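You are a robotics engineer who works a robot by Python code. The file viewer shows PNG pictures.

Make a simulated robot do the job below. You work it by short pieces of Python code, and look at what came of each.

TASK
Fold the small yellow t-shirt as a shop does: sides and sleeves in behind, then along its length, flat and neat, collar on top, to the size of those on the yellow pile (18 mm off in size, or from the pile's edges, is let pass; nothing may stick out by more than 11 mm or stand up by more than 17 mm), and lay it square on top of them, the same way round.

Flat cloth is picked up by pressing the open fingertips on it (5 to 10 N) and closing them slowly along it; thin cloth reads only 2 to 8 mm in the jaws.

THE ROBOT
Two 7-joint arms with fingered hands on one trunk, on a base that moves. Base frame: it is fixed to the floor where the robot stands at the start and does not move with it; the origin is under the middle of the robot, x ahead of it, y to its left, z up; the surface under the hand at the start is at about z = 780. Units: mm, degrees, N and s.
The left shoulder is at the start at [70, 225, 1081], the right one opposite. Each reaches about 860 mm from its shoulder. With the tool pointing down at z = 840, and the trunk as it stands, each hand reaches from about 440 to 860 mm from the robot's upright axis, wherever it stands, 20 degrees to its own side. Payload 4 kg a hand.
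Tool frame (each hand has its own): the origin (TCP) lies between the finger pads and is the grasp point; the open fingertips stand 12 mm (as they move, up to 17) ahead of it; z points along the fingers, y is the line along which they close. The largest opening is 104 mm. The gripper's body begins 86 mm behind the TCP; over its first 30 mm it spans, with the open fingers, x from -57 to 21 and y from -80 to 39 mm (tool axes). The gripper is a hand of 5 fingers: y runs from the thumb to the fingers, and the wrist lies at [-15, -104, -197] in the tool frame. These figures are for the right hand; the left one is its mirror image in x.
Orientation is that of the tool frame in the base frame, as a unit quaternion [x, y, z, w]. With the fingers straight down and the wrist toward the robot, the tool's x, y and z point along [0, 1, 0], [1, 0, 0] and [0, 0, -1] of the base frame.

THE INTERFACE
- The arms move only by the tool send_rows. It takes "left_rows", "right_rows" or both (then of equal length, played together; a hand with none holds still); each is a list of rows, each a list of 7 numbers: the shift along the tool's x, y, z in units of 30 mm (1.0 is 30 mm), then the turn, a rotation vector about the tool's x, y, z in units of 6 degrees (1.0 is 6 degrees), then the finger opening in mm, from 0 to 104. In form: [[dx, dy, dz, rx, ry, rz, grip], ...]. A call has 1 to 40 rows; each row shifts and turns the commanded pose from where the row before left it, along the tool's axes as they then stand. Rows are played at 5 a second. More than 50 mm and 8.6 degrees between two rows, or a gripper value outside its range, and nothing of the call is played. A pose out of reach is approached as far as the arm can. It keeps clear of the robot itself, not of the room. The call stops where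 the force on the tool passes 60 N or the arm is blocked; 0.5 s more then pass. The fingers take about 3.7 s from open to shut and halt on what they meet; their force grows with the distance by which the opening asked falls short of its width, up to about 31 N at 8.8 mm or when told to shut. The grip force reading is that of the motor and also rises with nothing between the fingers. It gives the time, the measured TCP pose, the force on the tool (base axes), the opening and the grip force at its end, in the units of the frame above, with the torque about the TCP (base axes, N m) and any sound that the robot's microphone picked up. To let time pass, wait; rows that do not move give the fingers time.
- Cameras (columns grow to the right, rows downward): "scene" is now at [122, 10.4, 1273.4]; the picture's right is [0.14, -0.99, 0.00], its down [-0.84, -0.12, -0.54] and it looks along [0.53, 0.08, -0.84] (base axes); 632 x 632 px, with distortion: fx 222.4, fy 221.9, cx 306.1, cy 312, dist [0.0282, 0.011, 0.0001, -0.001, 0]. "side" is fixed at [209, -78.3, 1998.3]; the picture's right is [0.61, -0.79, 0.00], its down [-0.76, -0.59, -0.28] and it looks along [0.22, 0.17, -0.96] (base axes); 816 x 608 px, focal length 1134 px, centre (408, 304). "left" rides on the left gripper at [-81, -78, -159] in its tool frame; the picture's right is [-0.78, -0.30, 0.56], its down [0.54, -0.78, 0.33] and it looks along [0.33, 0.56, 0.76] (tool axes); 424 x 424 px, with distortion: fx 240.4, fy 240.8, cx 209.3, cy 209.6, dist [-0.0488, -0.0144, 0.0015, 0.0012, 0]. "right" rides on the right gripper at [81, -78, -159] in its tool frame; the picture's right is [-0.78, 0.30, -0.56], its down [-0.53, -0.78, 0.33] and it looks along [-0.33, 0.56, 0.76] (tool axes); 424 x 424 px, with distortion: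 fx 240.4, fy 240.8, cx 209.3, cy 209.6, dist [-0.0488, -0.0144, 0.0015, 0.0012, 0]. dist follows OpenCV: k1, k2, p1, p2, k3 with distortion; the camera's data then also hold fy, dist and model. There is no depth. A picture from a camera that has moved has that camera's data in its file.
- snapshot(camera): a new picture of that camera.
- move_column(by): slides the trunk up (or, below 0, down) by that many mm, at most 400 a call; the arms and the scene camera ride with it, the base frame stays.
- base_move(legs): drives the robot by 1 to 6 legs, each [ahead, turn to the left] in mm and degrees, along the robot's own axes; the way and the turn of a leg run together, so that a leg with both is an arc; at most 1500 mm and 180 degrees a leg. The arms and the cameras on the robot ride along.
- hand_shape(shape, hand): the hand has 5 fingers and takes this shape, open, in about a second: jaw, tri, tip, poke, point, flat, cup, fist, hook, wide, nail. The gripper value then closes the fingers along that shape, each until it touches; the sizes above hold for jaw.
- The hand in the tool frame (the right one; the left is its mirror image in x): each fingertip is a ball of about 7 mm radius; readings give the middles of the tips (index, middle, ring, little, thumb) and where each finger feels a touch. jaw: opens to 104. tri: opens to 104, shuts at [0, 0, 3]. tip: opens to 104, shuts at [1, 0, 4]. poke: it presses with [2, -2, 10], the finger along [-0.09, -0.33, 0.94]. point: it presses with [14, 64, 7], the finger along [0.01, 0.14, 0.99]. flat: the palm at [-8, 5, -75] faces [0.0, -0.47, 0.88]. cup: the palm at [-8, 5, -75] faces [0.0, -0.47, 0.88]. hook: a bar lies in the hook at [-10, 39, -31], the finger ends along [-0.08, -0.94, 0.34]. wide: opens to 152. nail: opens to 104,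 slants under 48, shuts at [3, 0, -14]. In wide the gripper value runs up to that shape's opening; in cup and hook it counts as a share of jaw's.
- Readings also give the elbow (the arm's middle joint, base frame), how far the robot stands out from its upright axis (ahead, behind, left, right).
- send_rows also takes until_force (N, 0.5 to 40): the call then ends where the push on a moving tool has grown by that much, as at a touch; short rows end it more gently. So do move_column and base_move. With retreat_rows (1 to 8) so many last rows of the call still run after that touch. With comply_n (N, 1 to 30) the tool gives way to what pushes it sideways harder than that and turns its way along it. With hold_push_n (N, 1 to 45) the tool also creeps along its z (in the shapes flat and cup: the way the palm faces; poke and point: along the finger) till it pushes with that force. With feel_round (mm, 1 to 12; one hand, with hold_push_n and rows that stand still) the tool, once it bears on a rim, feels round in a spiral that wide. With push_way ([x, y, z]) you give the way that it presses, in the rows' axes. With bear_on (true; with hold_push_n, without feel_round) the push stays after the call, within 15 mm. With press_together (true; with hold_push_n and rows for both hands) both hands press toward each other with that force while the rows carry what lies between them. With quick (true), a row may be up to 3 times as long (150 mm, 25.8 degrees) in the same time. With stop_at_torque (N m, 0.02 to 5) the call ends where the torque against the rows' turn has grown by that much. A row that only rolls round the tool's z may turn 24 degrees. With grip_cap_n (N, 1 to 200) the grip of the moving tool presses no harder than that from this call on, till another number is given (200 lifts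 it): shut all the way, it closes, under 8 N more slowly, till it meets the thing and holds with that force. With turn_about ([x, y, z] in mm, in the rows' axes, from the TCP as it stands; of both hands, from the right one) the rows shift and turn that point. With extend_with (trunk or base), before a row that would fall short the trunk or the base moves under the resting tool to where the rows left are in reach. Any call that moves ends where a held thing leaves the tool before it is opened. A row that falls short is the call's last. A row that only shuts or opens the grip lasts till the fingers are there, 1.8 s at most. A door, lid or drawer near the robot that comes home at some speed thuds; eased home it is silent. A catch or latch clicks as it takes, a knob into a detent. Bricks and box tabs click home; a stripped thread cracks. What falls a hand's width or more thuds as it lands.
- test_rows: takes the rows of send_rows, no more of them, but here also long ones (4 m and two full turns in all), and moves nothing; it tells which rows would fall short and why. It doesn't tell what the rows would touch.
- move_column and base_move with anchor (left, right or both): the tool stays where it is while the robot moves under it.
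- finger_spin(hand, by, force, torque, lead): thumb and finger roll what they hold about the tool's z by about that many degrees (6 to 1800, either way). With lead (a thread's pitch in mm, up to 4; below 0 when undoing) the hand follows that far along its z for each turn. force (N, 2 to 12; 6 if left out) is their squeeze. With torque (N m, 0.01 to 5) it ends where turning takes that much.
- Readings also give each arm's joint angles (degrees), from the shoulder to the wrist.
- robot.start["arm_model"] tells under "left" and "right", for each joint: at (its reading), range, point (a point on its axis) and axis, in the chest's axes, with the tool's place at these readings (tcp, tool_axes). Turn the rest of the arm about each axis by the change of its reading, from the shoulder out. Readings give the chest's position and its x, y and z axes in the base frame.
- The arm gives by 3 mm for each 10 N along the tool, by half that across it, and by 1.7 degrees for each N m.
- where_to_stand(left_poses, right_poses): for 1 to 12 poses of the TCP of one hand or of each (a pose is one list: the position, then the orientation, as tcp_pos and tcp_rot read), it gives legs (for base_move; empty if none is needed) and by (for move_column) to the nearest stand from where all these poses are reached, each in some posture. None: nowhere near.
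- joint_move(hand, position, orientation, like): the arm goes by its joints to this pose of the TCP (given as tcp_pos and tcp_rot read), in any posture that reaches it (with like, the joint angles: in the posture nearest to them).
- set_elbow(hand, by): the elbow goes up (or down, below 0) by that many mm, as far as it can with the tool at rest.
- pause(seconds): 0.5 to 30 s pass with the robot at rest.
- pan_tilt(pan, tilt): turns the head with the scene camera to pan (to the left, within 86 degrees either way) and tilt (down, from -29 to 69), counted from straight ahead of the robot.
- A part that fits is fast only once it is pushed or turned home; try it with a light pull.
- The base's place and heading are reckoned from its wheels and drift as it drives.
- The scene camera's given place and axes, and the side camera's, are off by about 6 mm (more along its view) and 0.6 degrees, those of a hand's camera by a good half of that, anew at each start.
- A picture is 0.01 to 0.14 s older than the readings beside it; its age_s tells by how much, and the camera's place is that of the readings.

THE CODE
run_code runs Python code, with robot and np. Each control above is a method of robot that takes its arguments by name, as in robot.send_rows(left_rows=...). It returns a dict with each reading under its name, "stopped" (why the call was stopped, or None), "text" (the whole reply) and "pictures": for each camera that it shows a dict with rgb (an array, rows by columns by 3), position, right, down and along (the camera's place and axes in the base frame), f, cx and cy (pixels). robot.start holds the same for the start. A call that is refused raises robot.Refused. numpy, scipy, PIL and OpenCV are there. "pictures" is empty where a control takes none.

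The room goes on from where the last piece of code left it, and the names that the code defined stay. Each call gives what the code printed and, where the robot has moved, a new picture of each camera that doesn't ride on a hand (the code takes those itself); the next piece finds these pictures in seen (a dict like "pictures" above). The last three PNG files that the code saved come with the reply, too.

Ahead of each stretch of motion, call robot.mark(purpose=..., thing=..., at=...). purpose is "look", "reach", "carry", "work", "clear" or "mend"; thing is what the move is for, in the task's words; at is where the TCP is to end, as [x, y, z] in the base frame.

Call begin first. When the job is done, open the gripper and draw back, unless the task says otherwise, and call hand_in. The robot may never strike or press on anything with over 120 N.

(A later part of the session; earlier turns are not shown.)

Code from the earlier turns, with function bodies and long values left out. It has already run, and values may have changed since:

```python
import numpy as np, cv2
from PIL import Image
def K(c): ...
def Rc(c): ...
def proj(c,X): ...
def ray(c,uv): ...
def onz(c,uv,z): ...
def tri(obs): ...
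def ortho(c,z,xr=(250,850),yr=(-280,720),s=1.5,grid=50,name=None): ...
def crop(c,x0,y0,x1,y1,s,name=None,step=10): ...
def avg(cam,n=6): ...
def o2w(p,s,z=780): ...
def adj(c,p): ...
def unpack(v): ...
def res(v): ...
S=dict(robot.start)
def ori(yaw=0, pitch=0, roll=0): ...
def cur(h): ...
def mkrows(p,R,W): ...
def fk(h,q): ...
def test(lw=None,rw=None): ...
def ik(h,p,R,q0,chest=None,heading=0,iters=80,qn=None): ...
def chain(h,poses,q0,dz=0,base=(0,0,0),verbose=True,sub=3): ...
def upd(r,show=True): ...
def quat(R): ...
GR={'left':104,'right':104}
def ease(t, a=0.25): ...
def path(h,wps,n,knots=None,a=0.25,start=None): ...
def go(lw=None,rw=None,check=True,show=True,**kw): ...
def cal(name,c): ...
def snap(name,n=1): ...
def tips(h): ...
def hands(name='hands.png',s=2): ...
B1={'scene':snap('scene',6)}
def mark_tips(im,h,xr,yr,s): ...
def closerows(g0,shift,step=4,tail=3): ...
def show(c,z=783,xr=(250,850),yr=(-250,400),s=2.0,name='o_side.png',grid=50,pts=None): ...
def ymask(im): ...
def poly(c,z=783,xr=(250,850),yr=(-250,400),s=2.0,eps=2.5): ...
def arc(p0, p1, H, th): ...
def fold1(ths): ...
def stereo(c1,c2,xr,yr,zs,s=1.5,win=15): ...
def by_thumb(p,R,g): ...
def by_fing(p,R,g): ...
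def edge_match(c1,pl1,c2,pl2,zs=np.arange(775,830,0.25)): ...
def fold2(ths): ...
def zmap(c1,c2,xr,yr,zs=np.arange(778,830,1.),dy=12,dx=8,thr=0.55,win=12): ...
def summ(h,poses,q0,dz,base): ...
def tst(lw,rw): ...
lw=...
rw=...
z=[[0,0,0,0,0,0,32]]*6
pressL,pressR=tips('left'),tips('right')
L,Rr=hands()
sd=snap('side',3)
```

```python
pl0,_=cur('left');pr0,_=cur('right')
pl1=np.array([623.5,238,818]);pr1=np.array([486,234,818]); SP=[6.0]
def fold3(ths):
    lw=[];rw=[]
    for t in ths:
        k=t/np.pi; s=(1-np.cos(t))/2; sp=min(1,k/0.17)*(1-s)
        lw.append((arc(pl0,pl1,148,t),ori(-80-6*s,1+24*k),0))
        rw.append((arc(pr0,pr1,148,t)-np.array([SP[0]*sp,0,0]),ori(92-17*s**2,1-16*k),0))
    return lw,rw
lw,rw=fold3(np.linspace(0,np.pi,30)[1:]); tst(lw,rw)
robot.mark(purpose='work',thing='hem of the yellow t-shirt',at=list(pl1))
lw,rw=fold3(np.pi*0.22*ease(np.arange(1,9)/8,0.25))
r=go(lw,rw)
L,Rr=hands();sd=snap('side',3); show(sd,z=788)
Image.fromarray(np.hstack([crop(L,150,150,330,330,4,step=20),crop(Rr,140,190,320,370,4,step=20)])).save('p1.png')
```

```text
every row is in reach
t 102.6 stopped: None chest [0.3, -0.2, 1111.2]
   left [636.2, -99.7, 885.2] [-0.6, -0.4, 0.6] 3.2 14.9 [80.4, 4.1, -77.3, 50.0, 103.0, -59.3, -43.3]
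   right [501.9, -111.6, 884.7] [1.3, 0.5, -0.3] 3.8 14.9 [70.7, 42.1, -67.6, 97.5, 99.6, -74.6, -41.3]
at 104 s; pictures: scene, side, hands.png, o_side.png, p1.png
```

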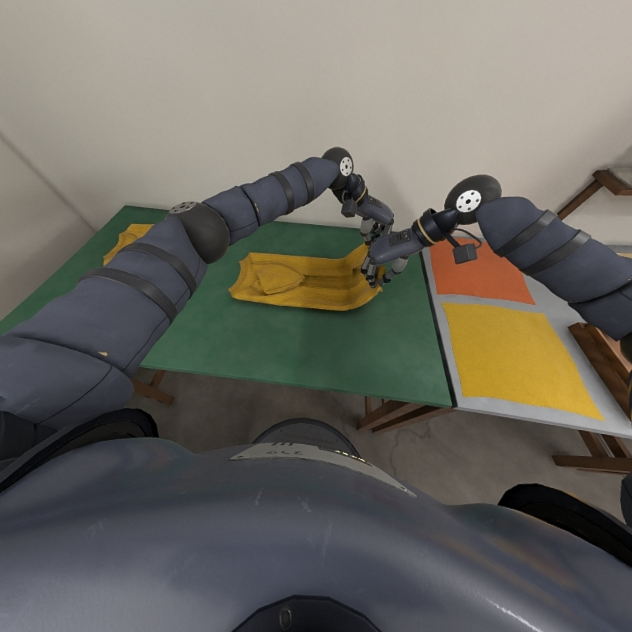

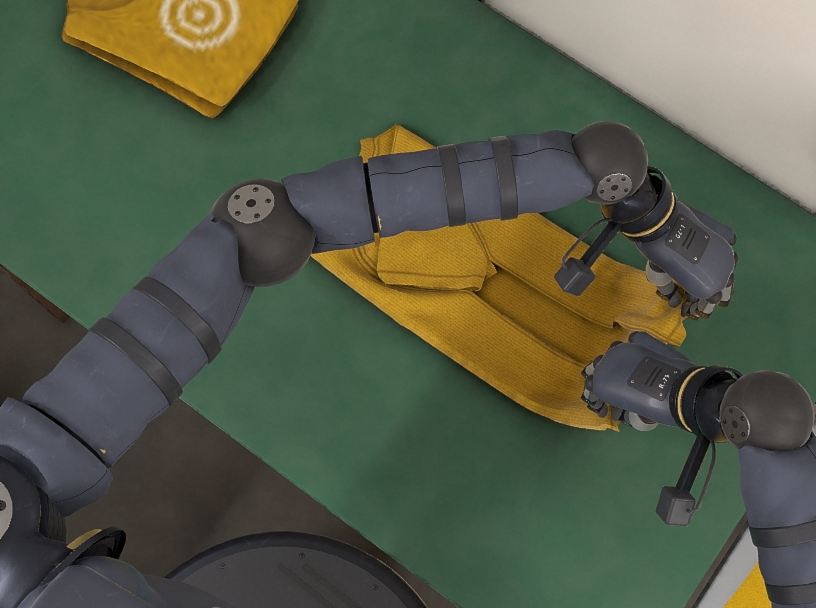

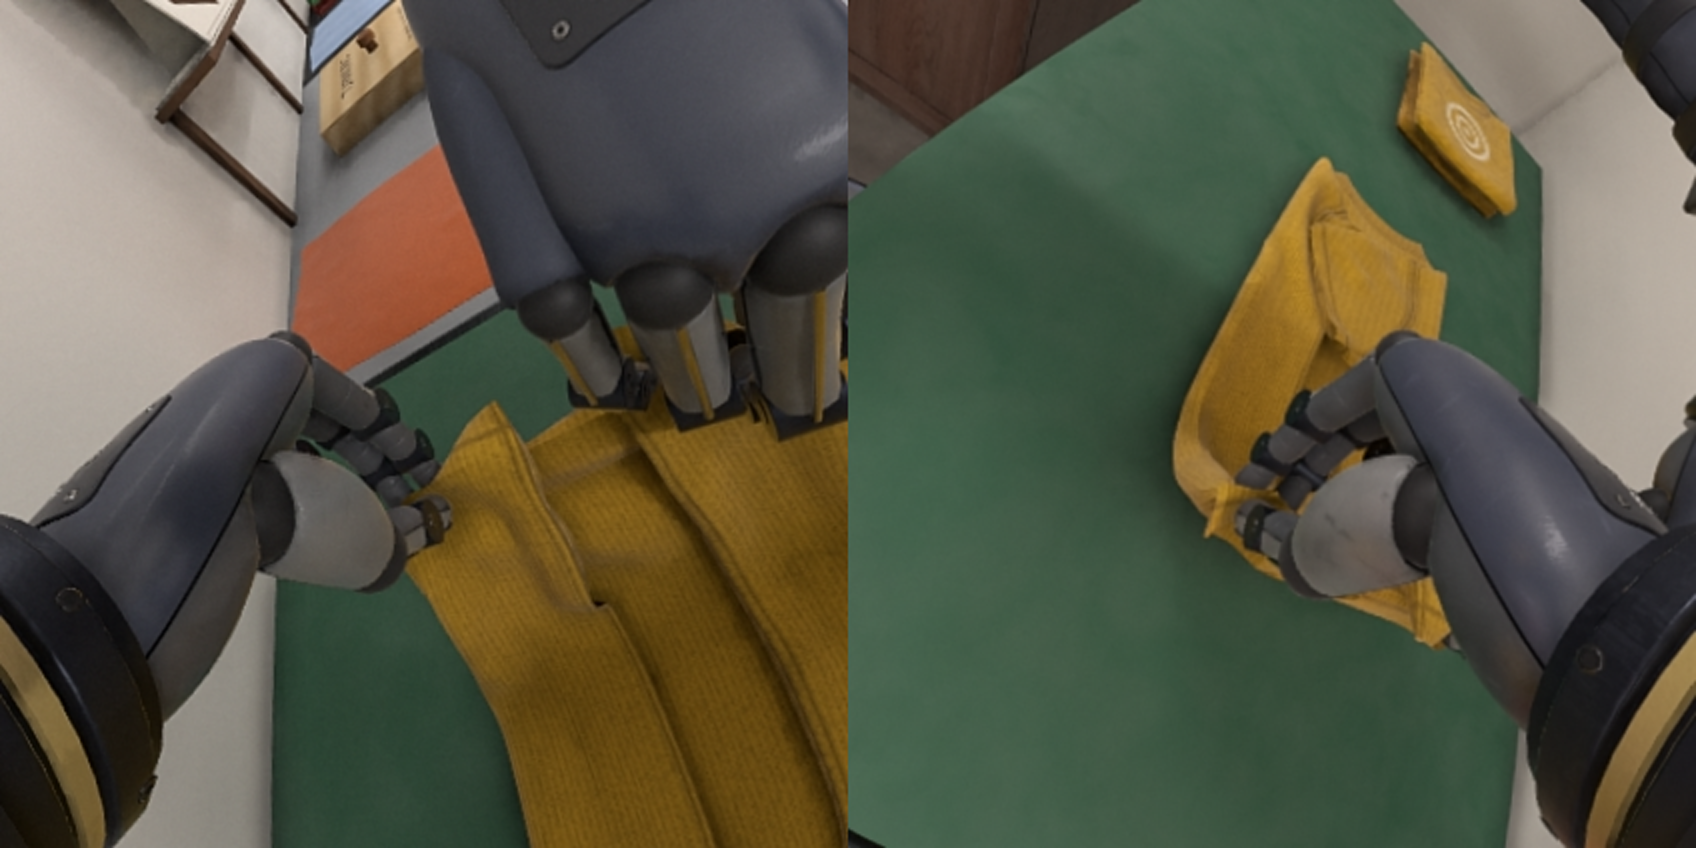

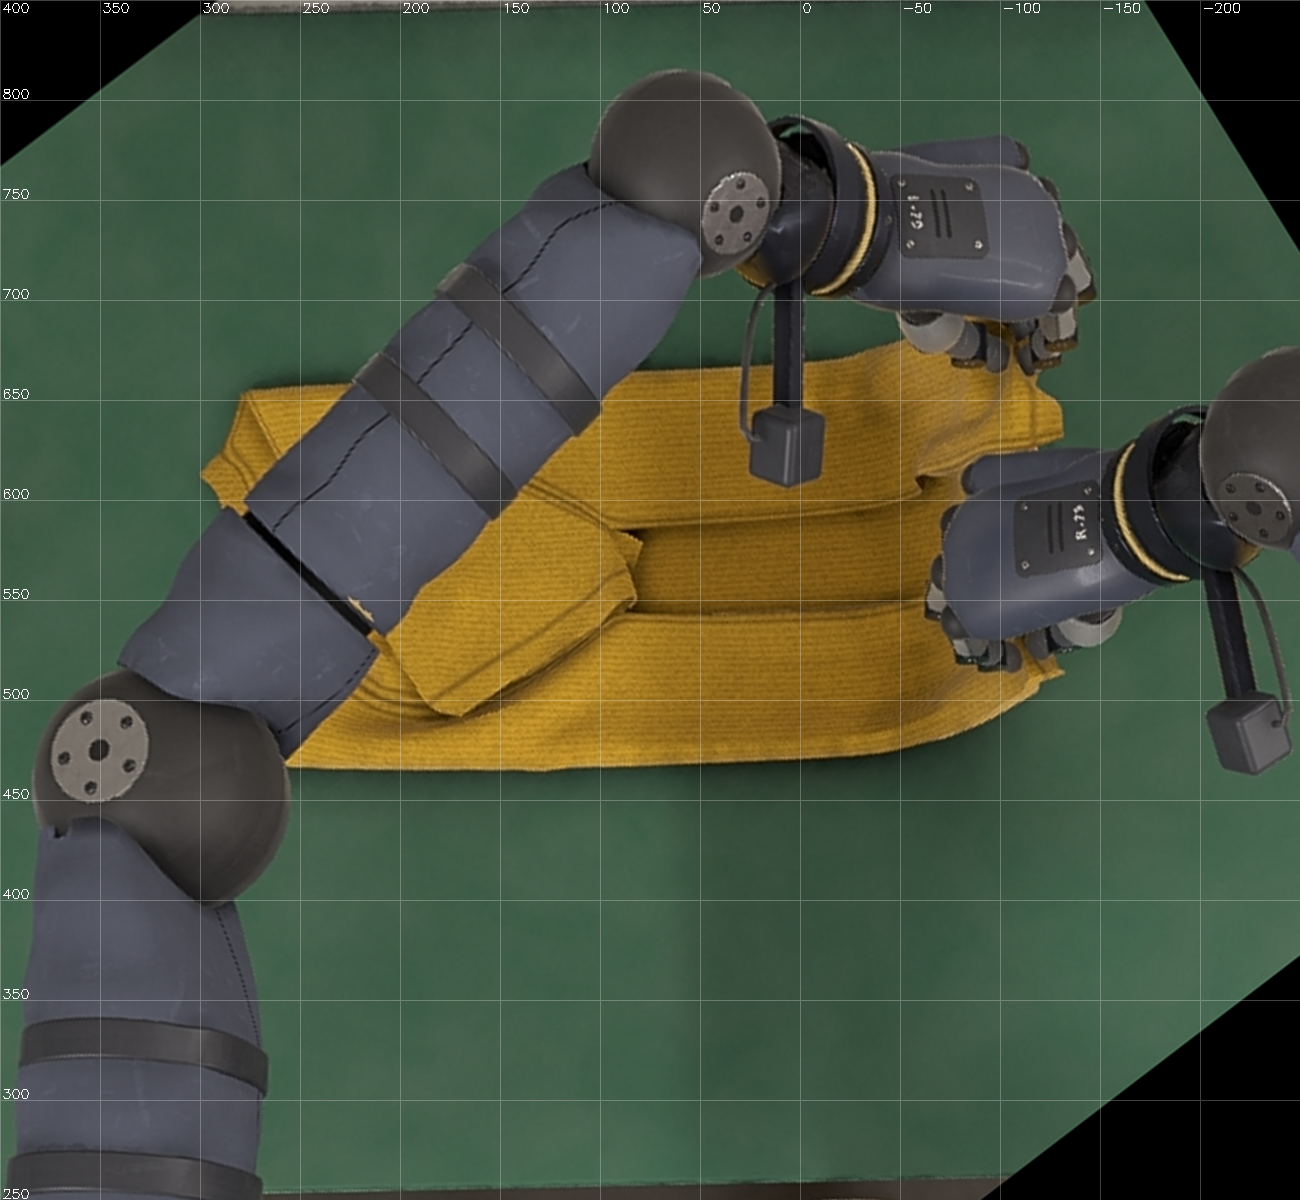

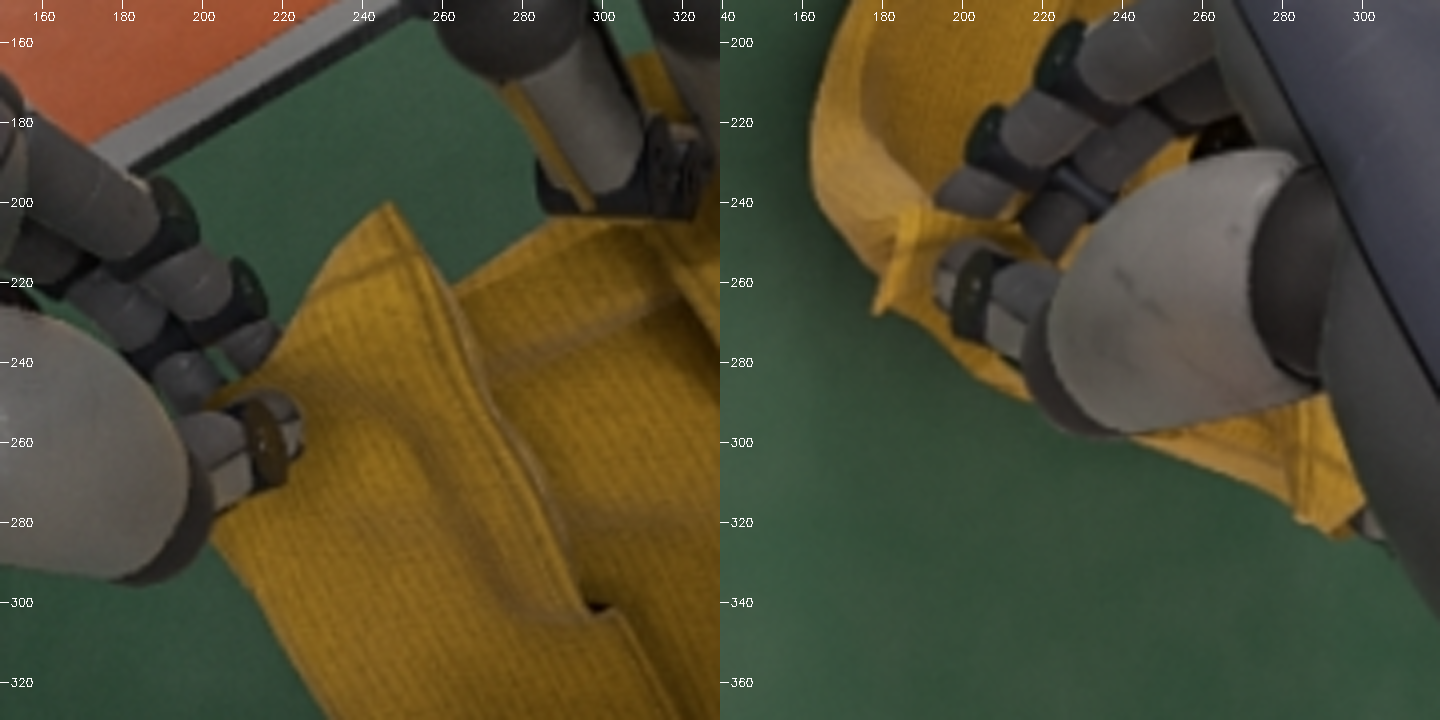

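```python
lw,rw=fold3(np.pi*(0.22+(0.72-0.22)*ease(np.arange(1,15)/14,0.2)))
r=go(lw,rw)
L,Rr=hands();sd=snap('side',3); show(sd,z=788)
sc=snap('scene',4);crop(sc,200,180,400,330,7,'p1.png',step=20);
```

```text
t 109.9 stopped: None chest [0.3, 0.1, 1111.8]
   left [626.9, 169.1, 927.3] [-1.3, 0.9, 0.1] 3.0 14.9 [73.7, 38.4, -63.2, 62.5, 121.2, -75.2, -68.6]
   right [490.2, 163.2, 926.6] [0.2, 0.1, -0.7] 3.8 15.0 [85.0, -1.6, -78.1, 75.6, 83.7, -73.8, -4.7]
at 110 s; pictures: scene, side, hands.png, o_side.png, p1.png
```

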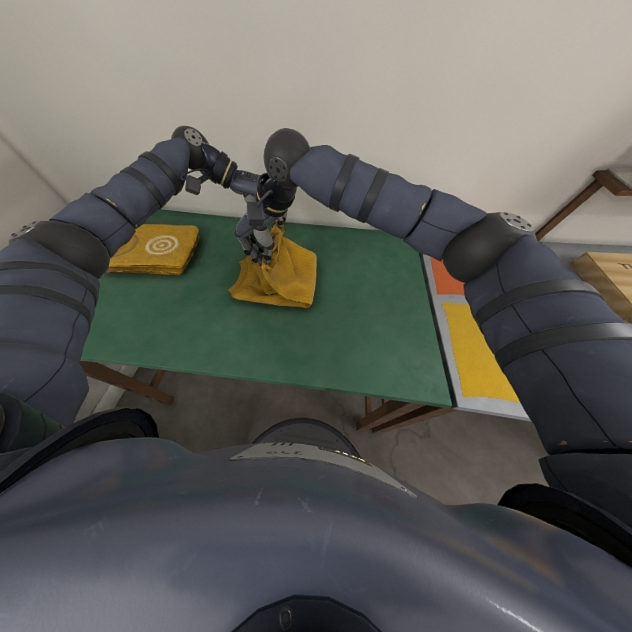

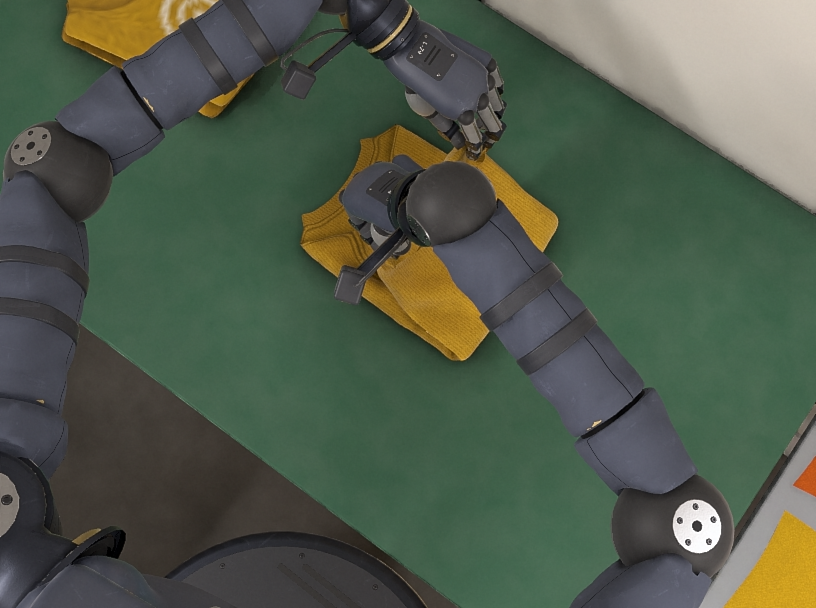

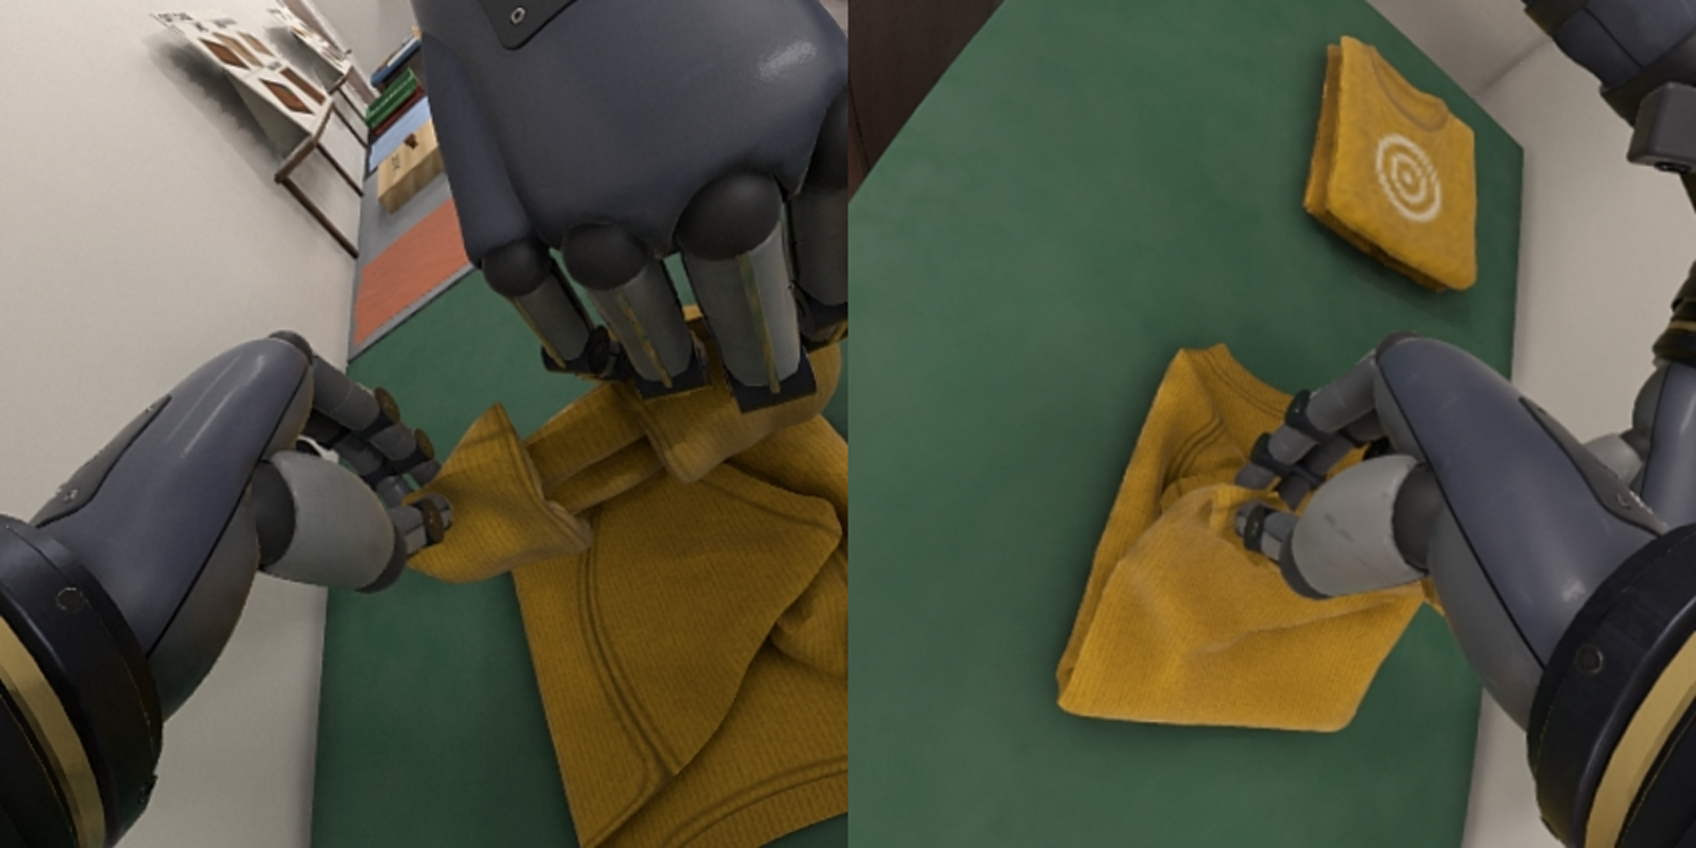

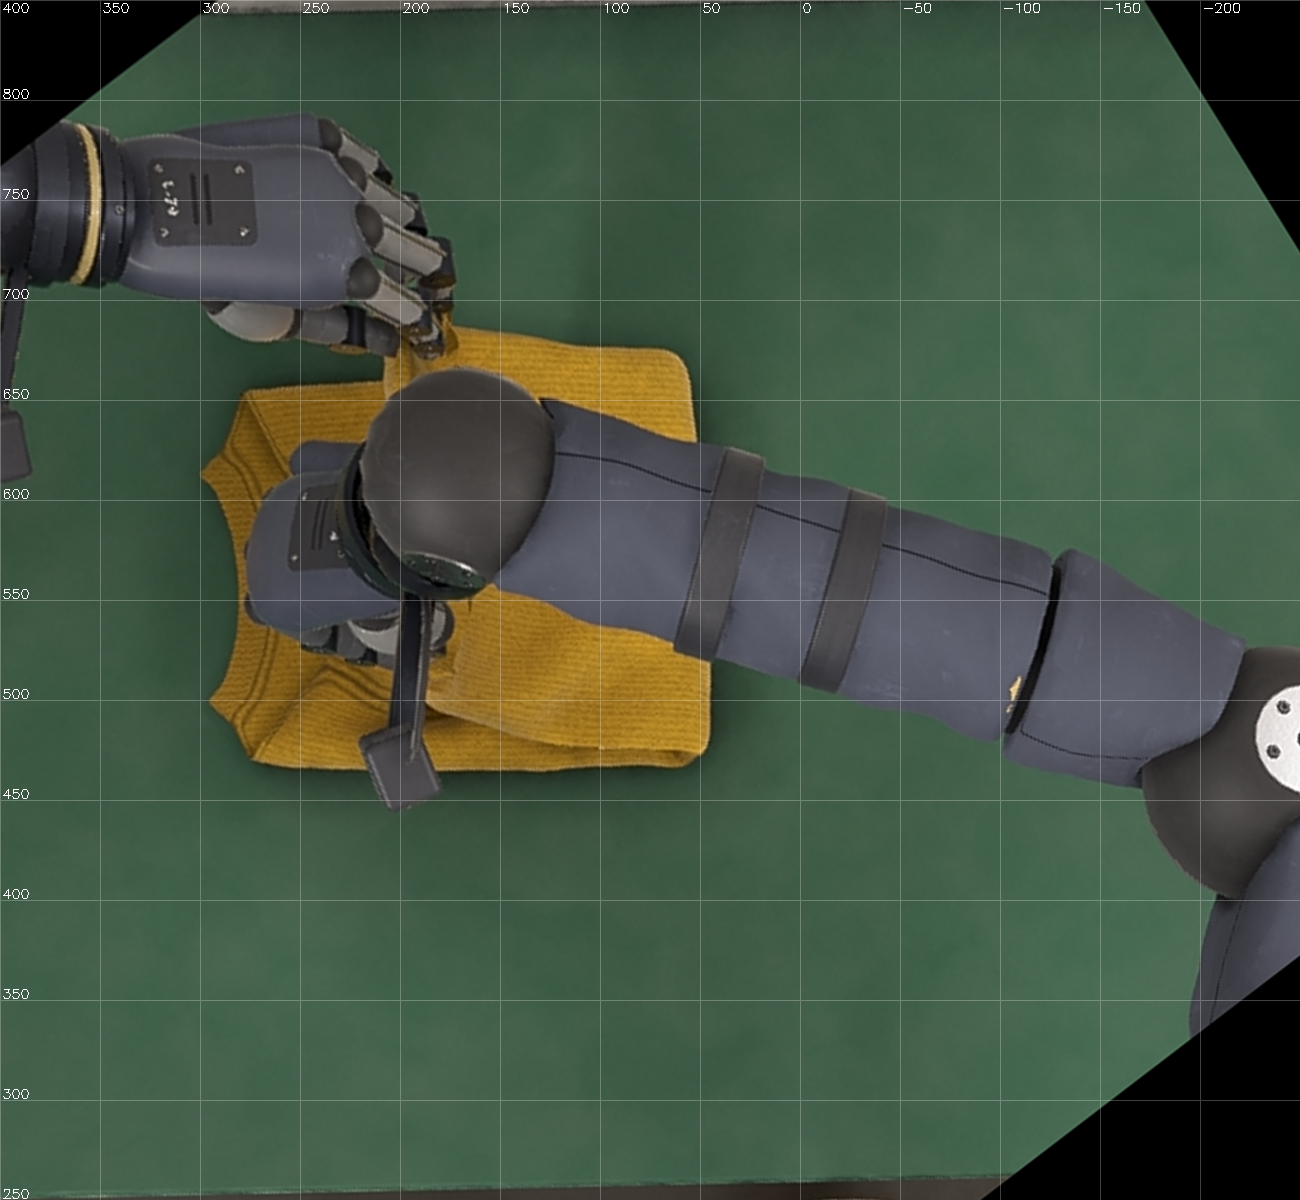

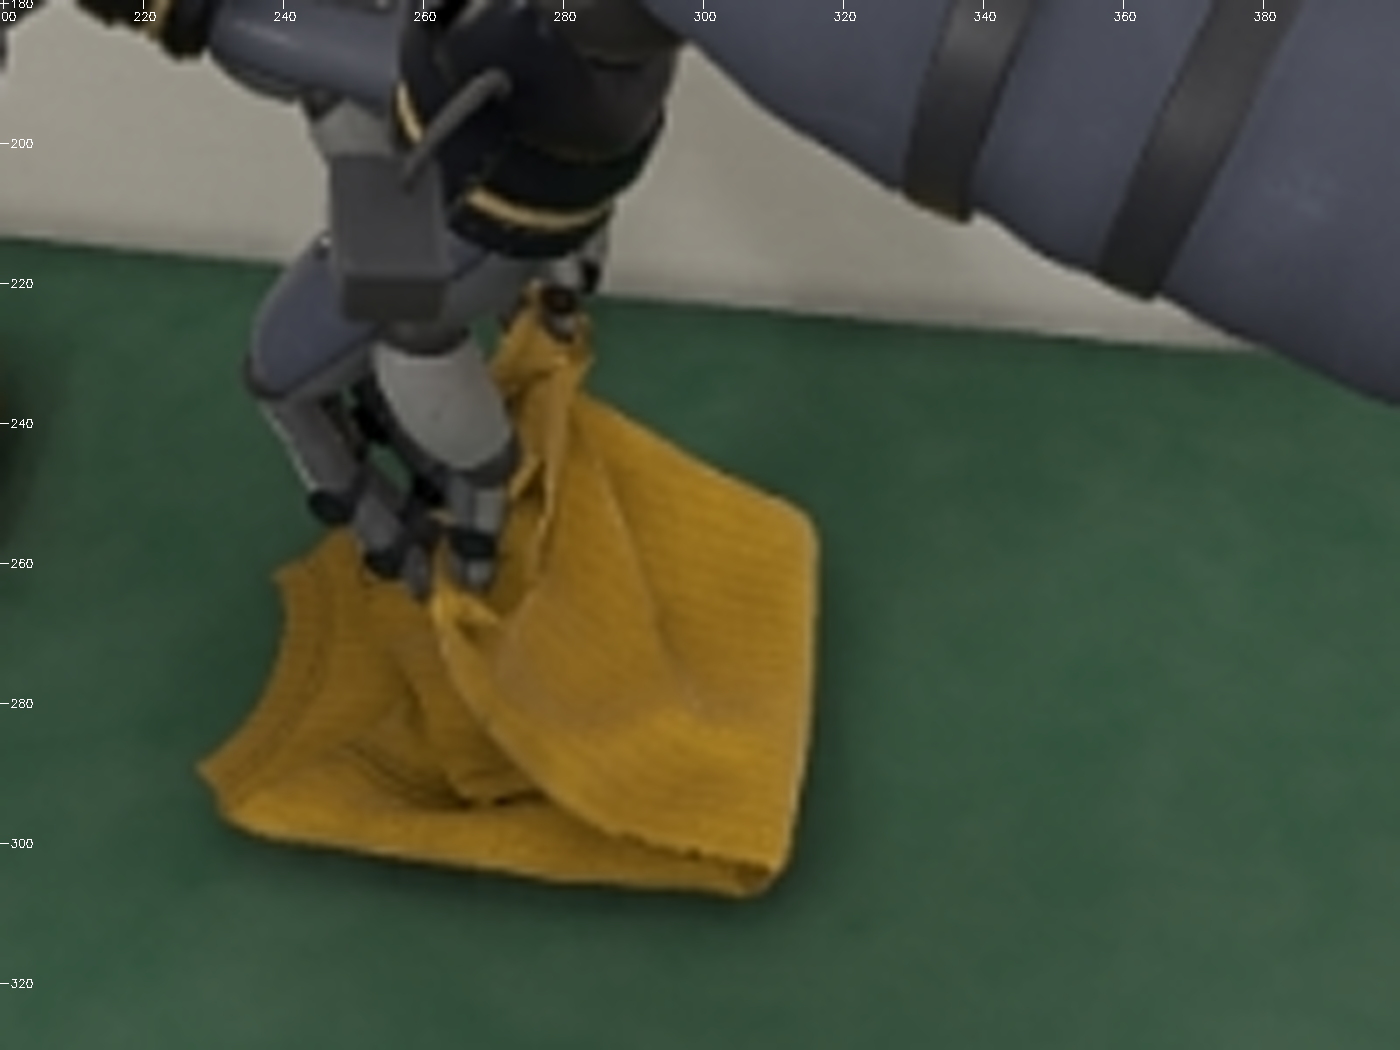

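```python
B1['right_pile']=snap('right',8)
pl1=np.array([623.5,234,820]);pr1=np.array([486,229,820])
lw,rw=fold3(np.pi*(0.72+(1-0.72)*ease(np.arange(1,10)/9,0.25)))
r=go(lw,rw)
L,Rr=hands();sd=snap('side',3); show(sd,z=795)
sc=snap('scene',4);crop(sc,200,200,360,330,8,'p1.png',step=20);
```

```text
t 112.1 stopped: None chest [-0.0, 0.3, 1111.3]
   left [623.1, 233.1, 819.9] [-2.2, -2.0, 1.8] 3.0 14.6 [62.8, 37.3, -59.8, 44.9, 128.9, -80.6, -92.2]
   right [484.5, 228.7, 819.8] [0.2, 0.5, 1.0] 3.8 14.8 [80.7, -16.5, -91.2, 55.9, 83.0, -64.5, -2.7]
at 113 s; pictures: scene, side, hands.png, o_side.png, p1.png
```

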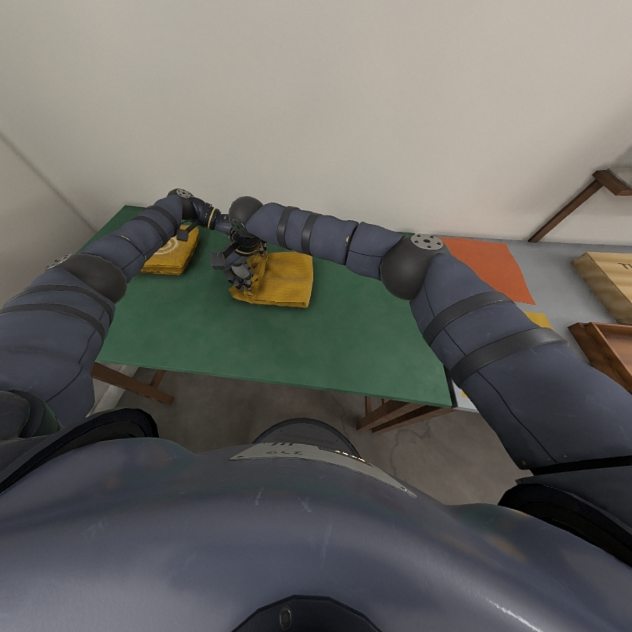

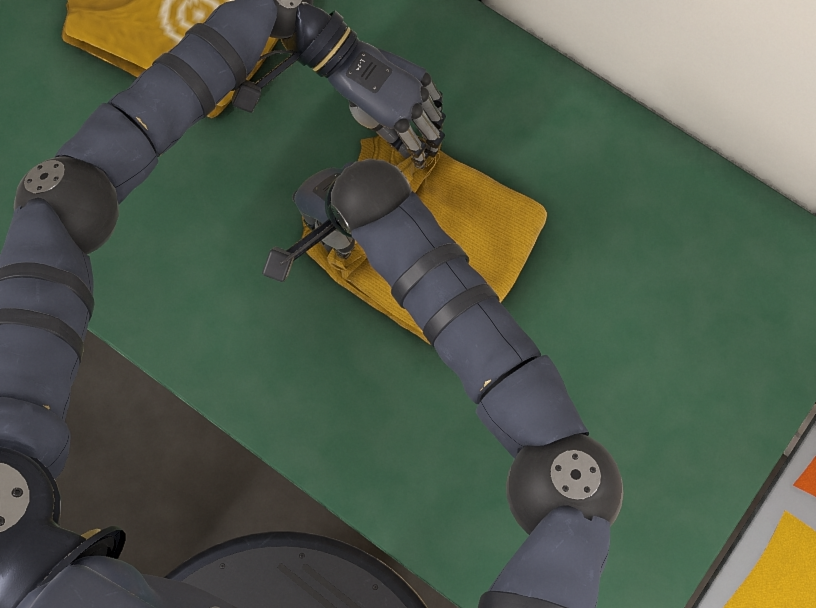

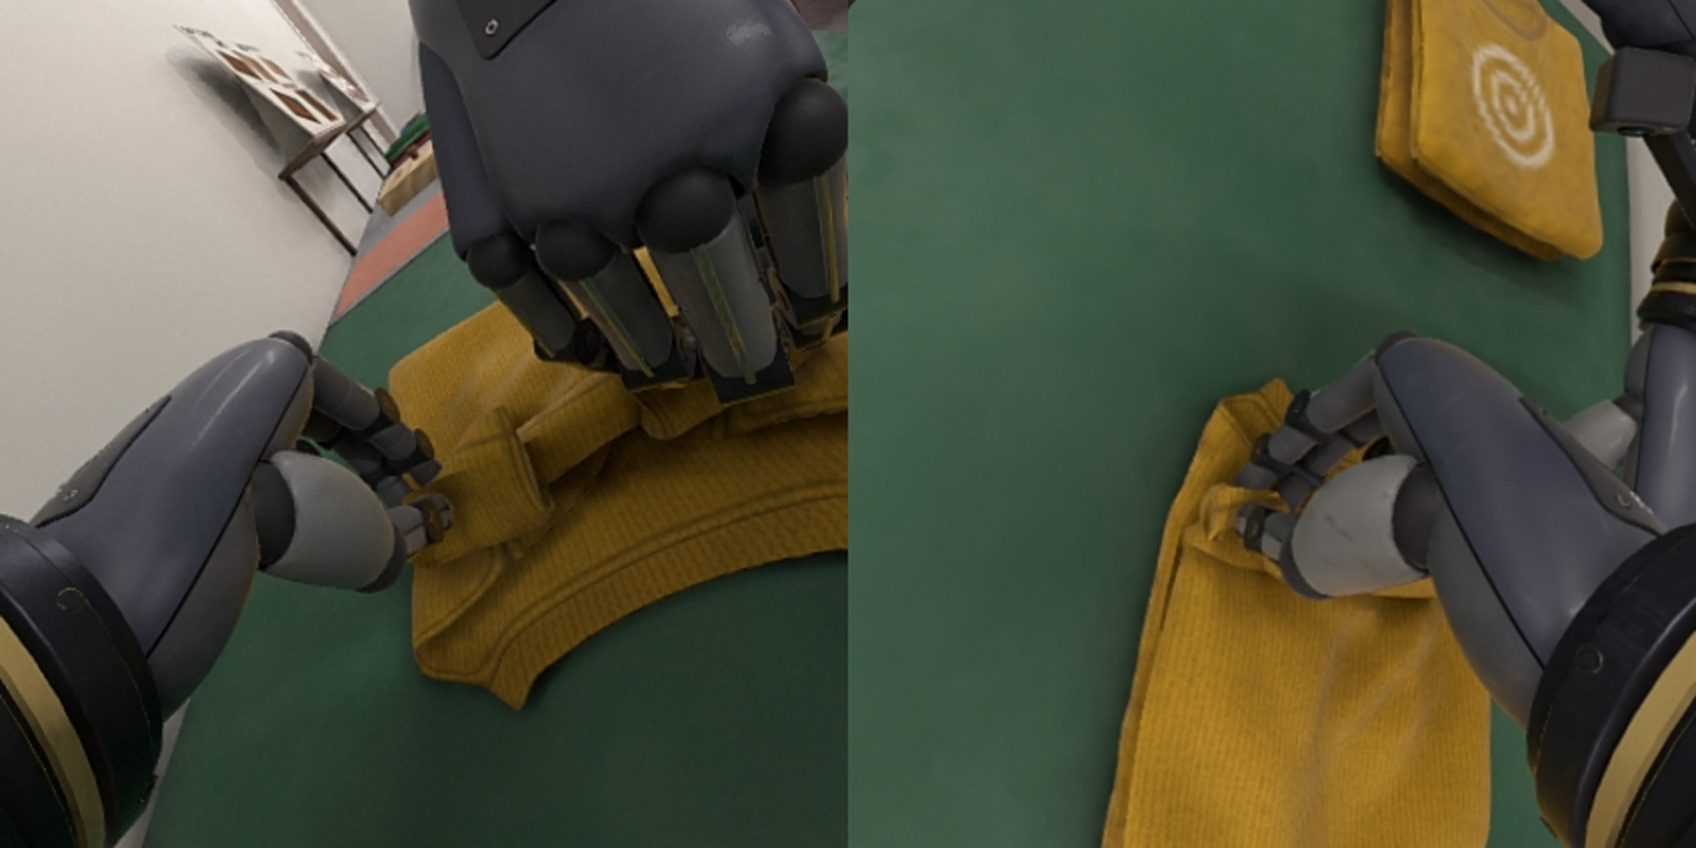

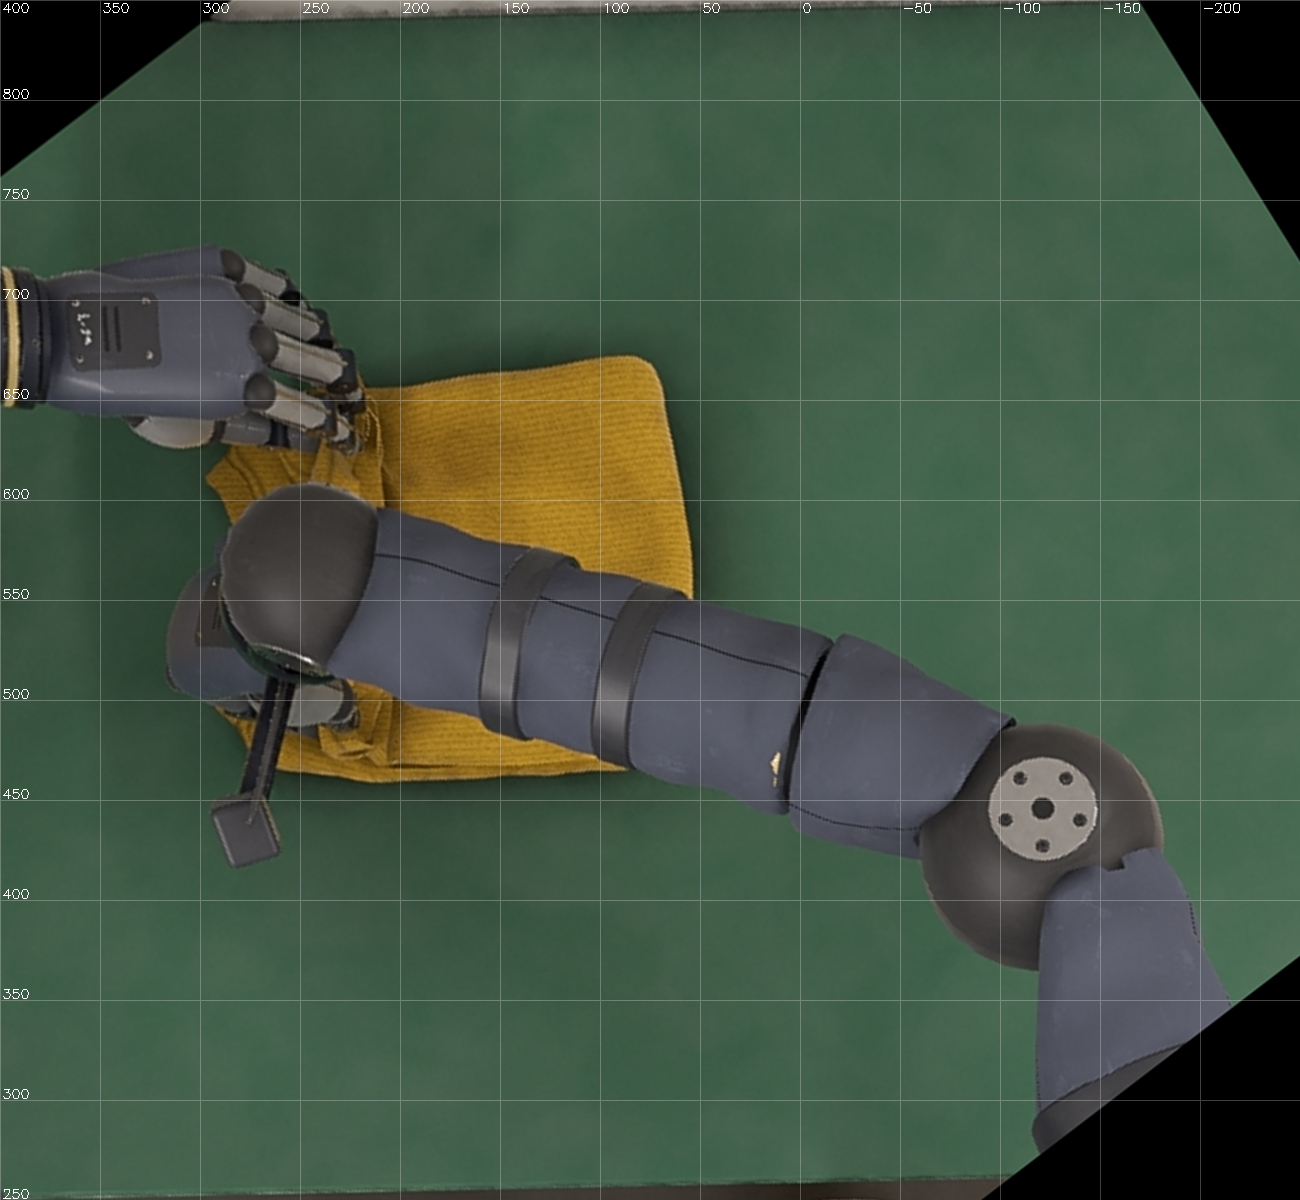

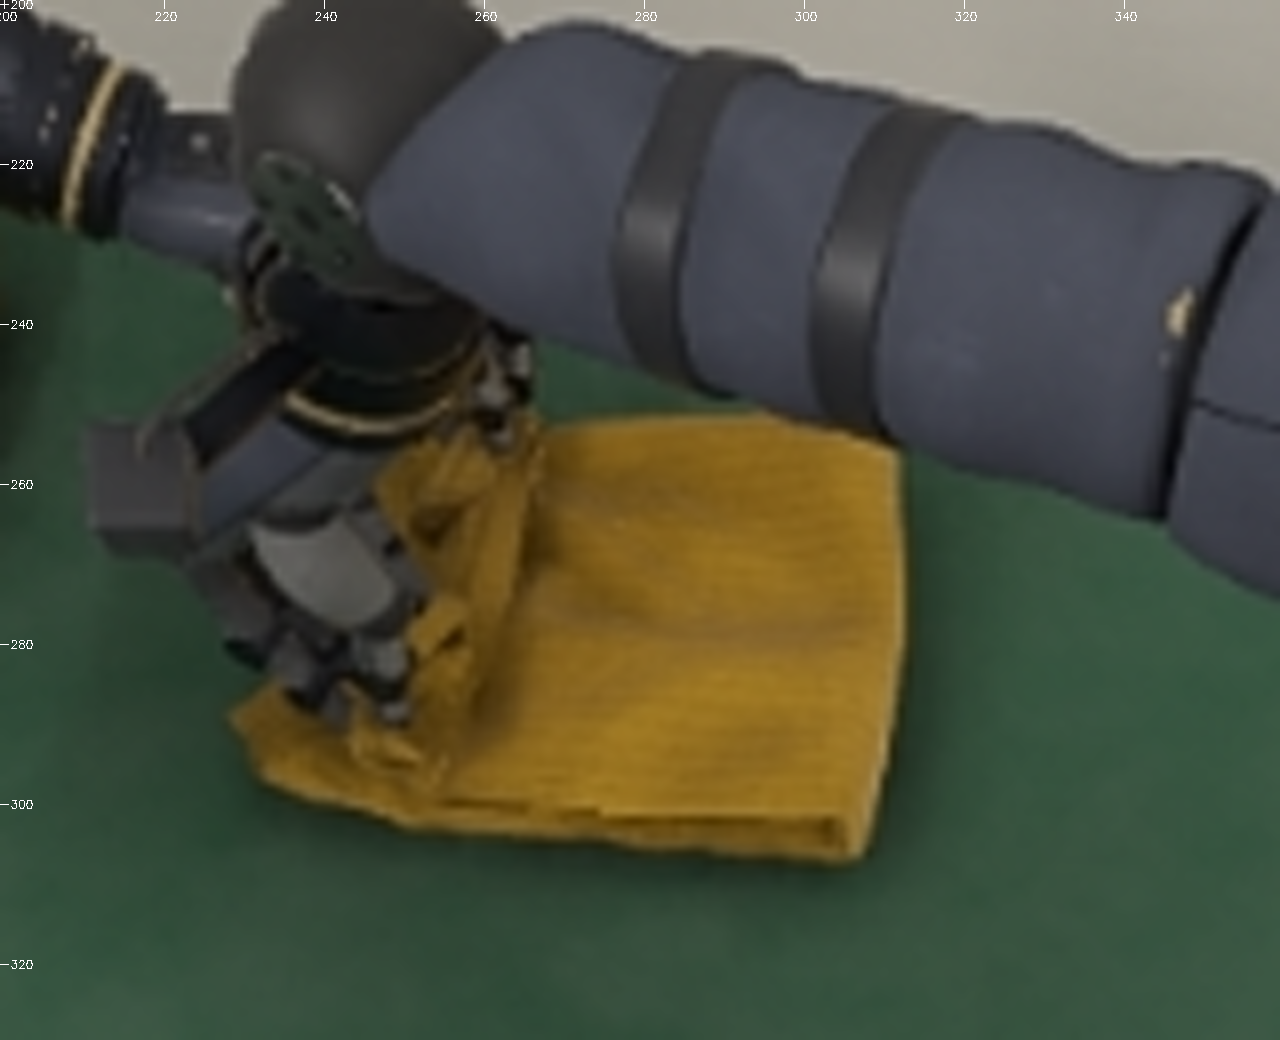

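```python
B1['right_pile2']=Rr
xr=(430,720);yr=(10,330)
Image.fromarray(np.hstack([ortho(sc,795,xr,yr,2.4,grid=20),ortho(sd,795,xr,yr,2.4,grid=20)])).save('o_h.png')
xr=(470,760);yr=(410,730)
Image.fromarray(np.hstack([ortho(B1['right_pile'],811,xr,yr,2.4,grid=20),ortho(B1['scene'],811,xr,yr,2.4,grid=20)])).save('pile.png')
Image.fromarray(np.hstack([crop(B1['right_pile'],215,10,335,155,6,step=20),crop(Rr,255,0,385,145,6,step=20)])).save('p1.png')
```

```text
at 113 s; pictures: o_h.png, pile.png, p1.png
```

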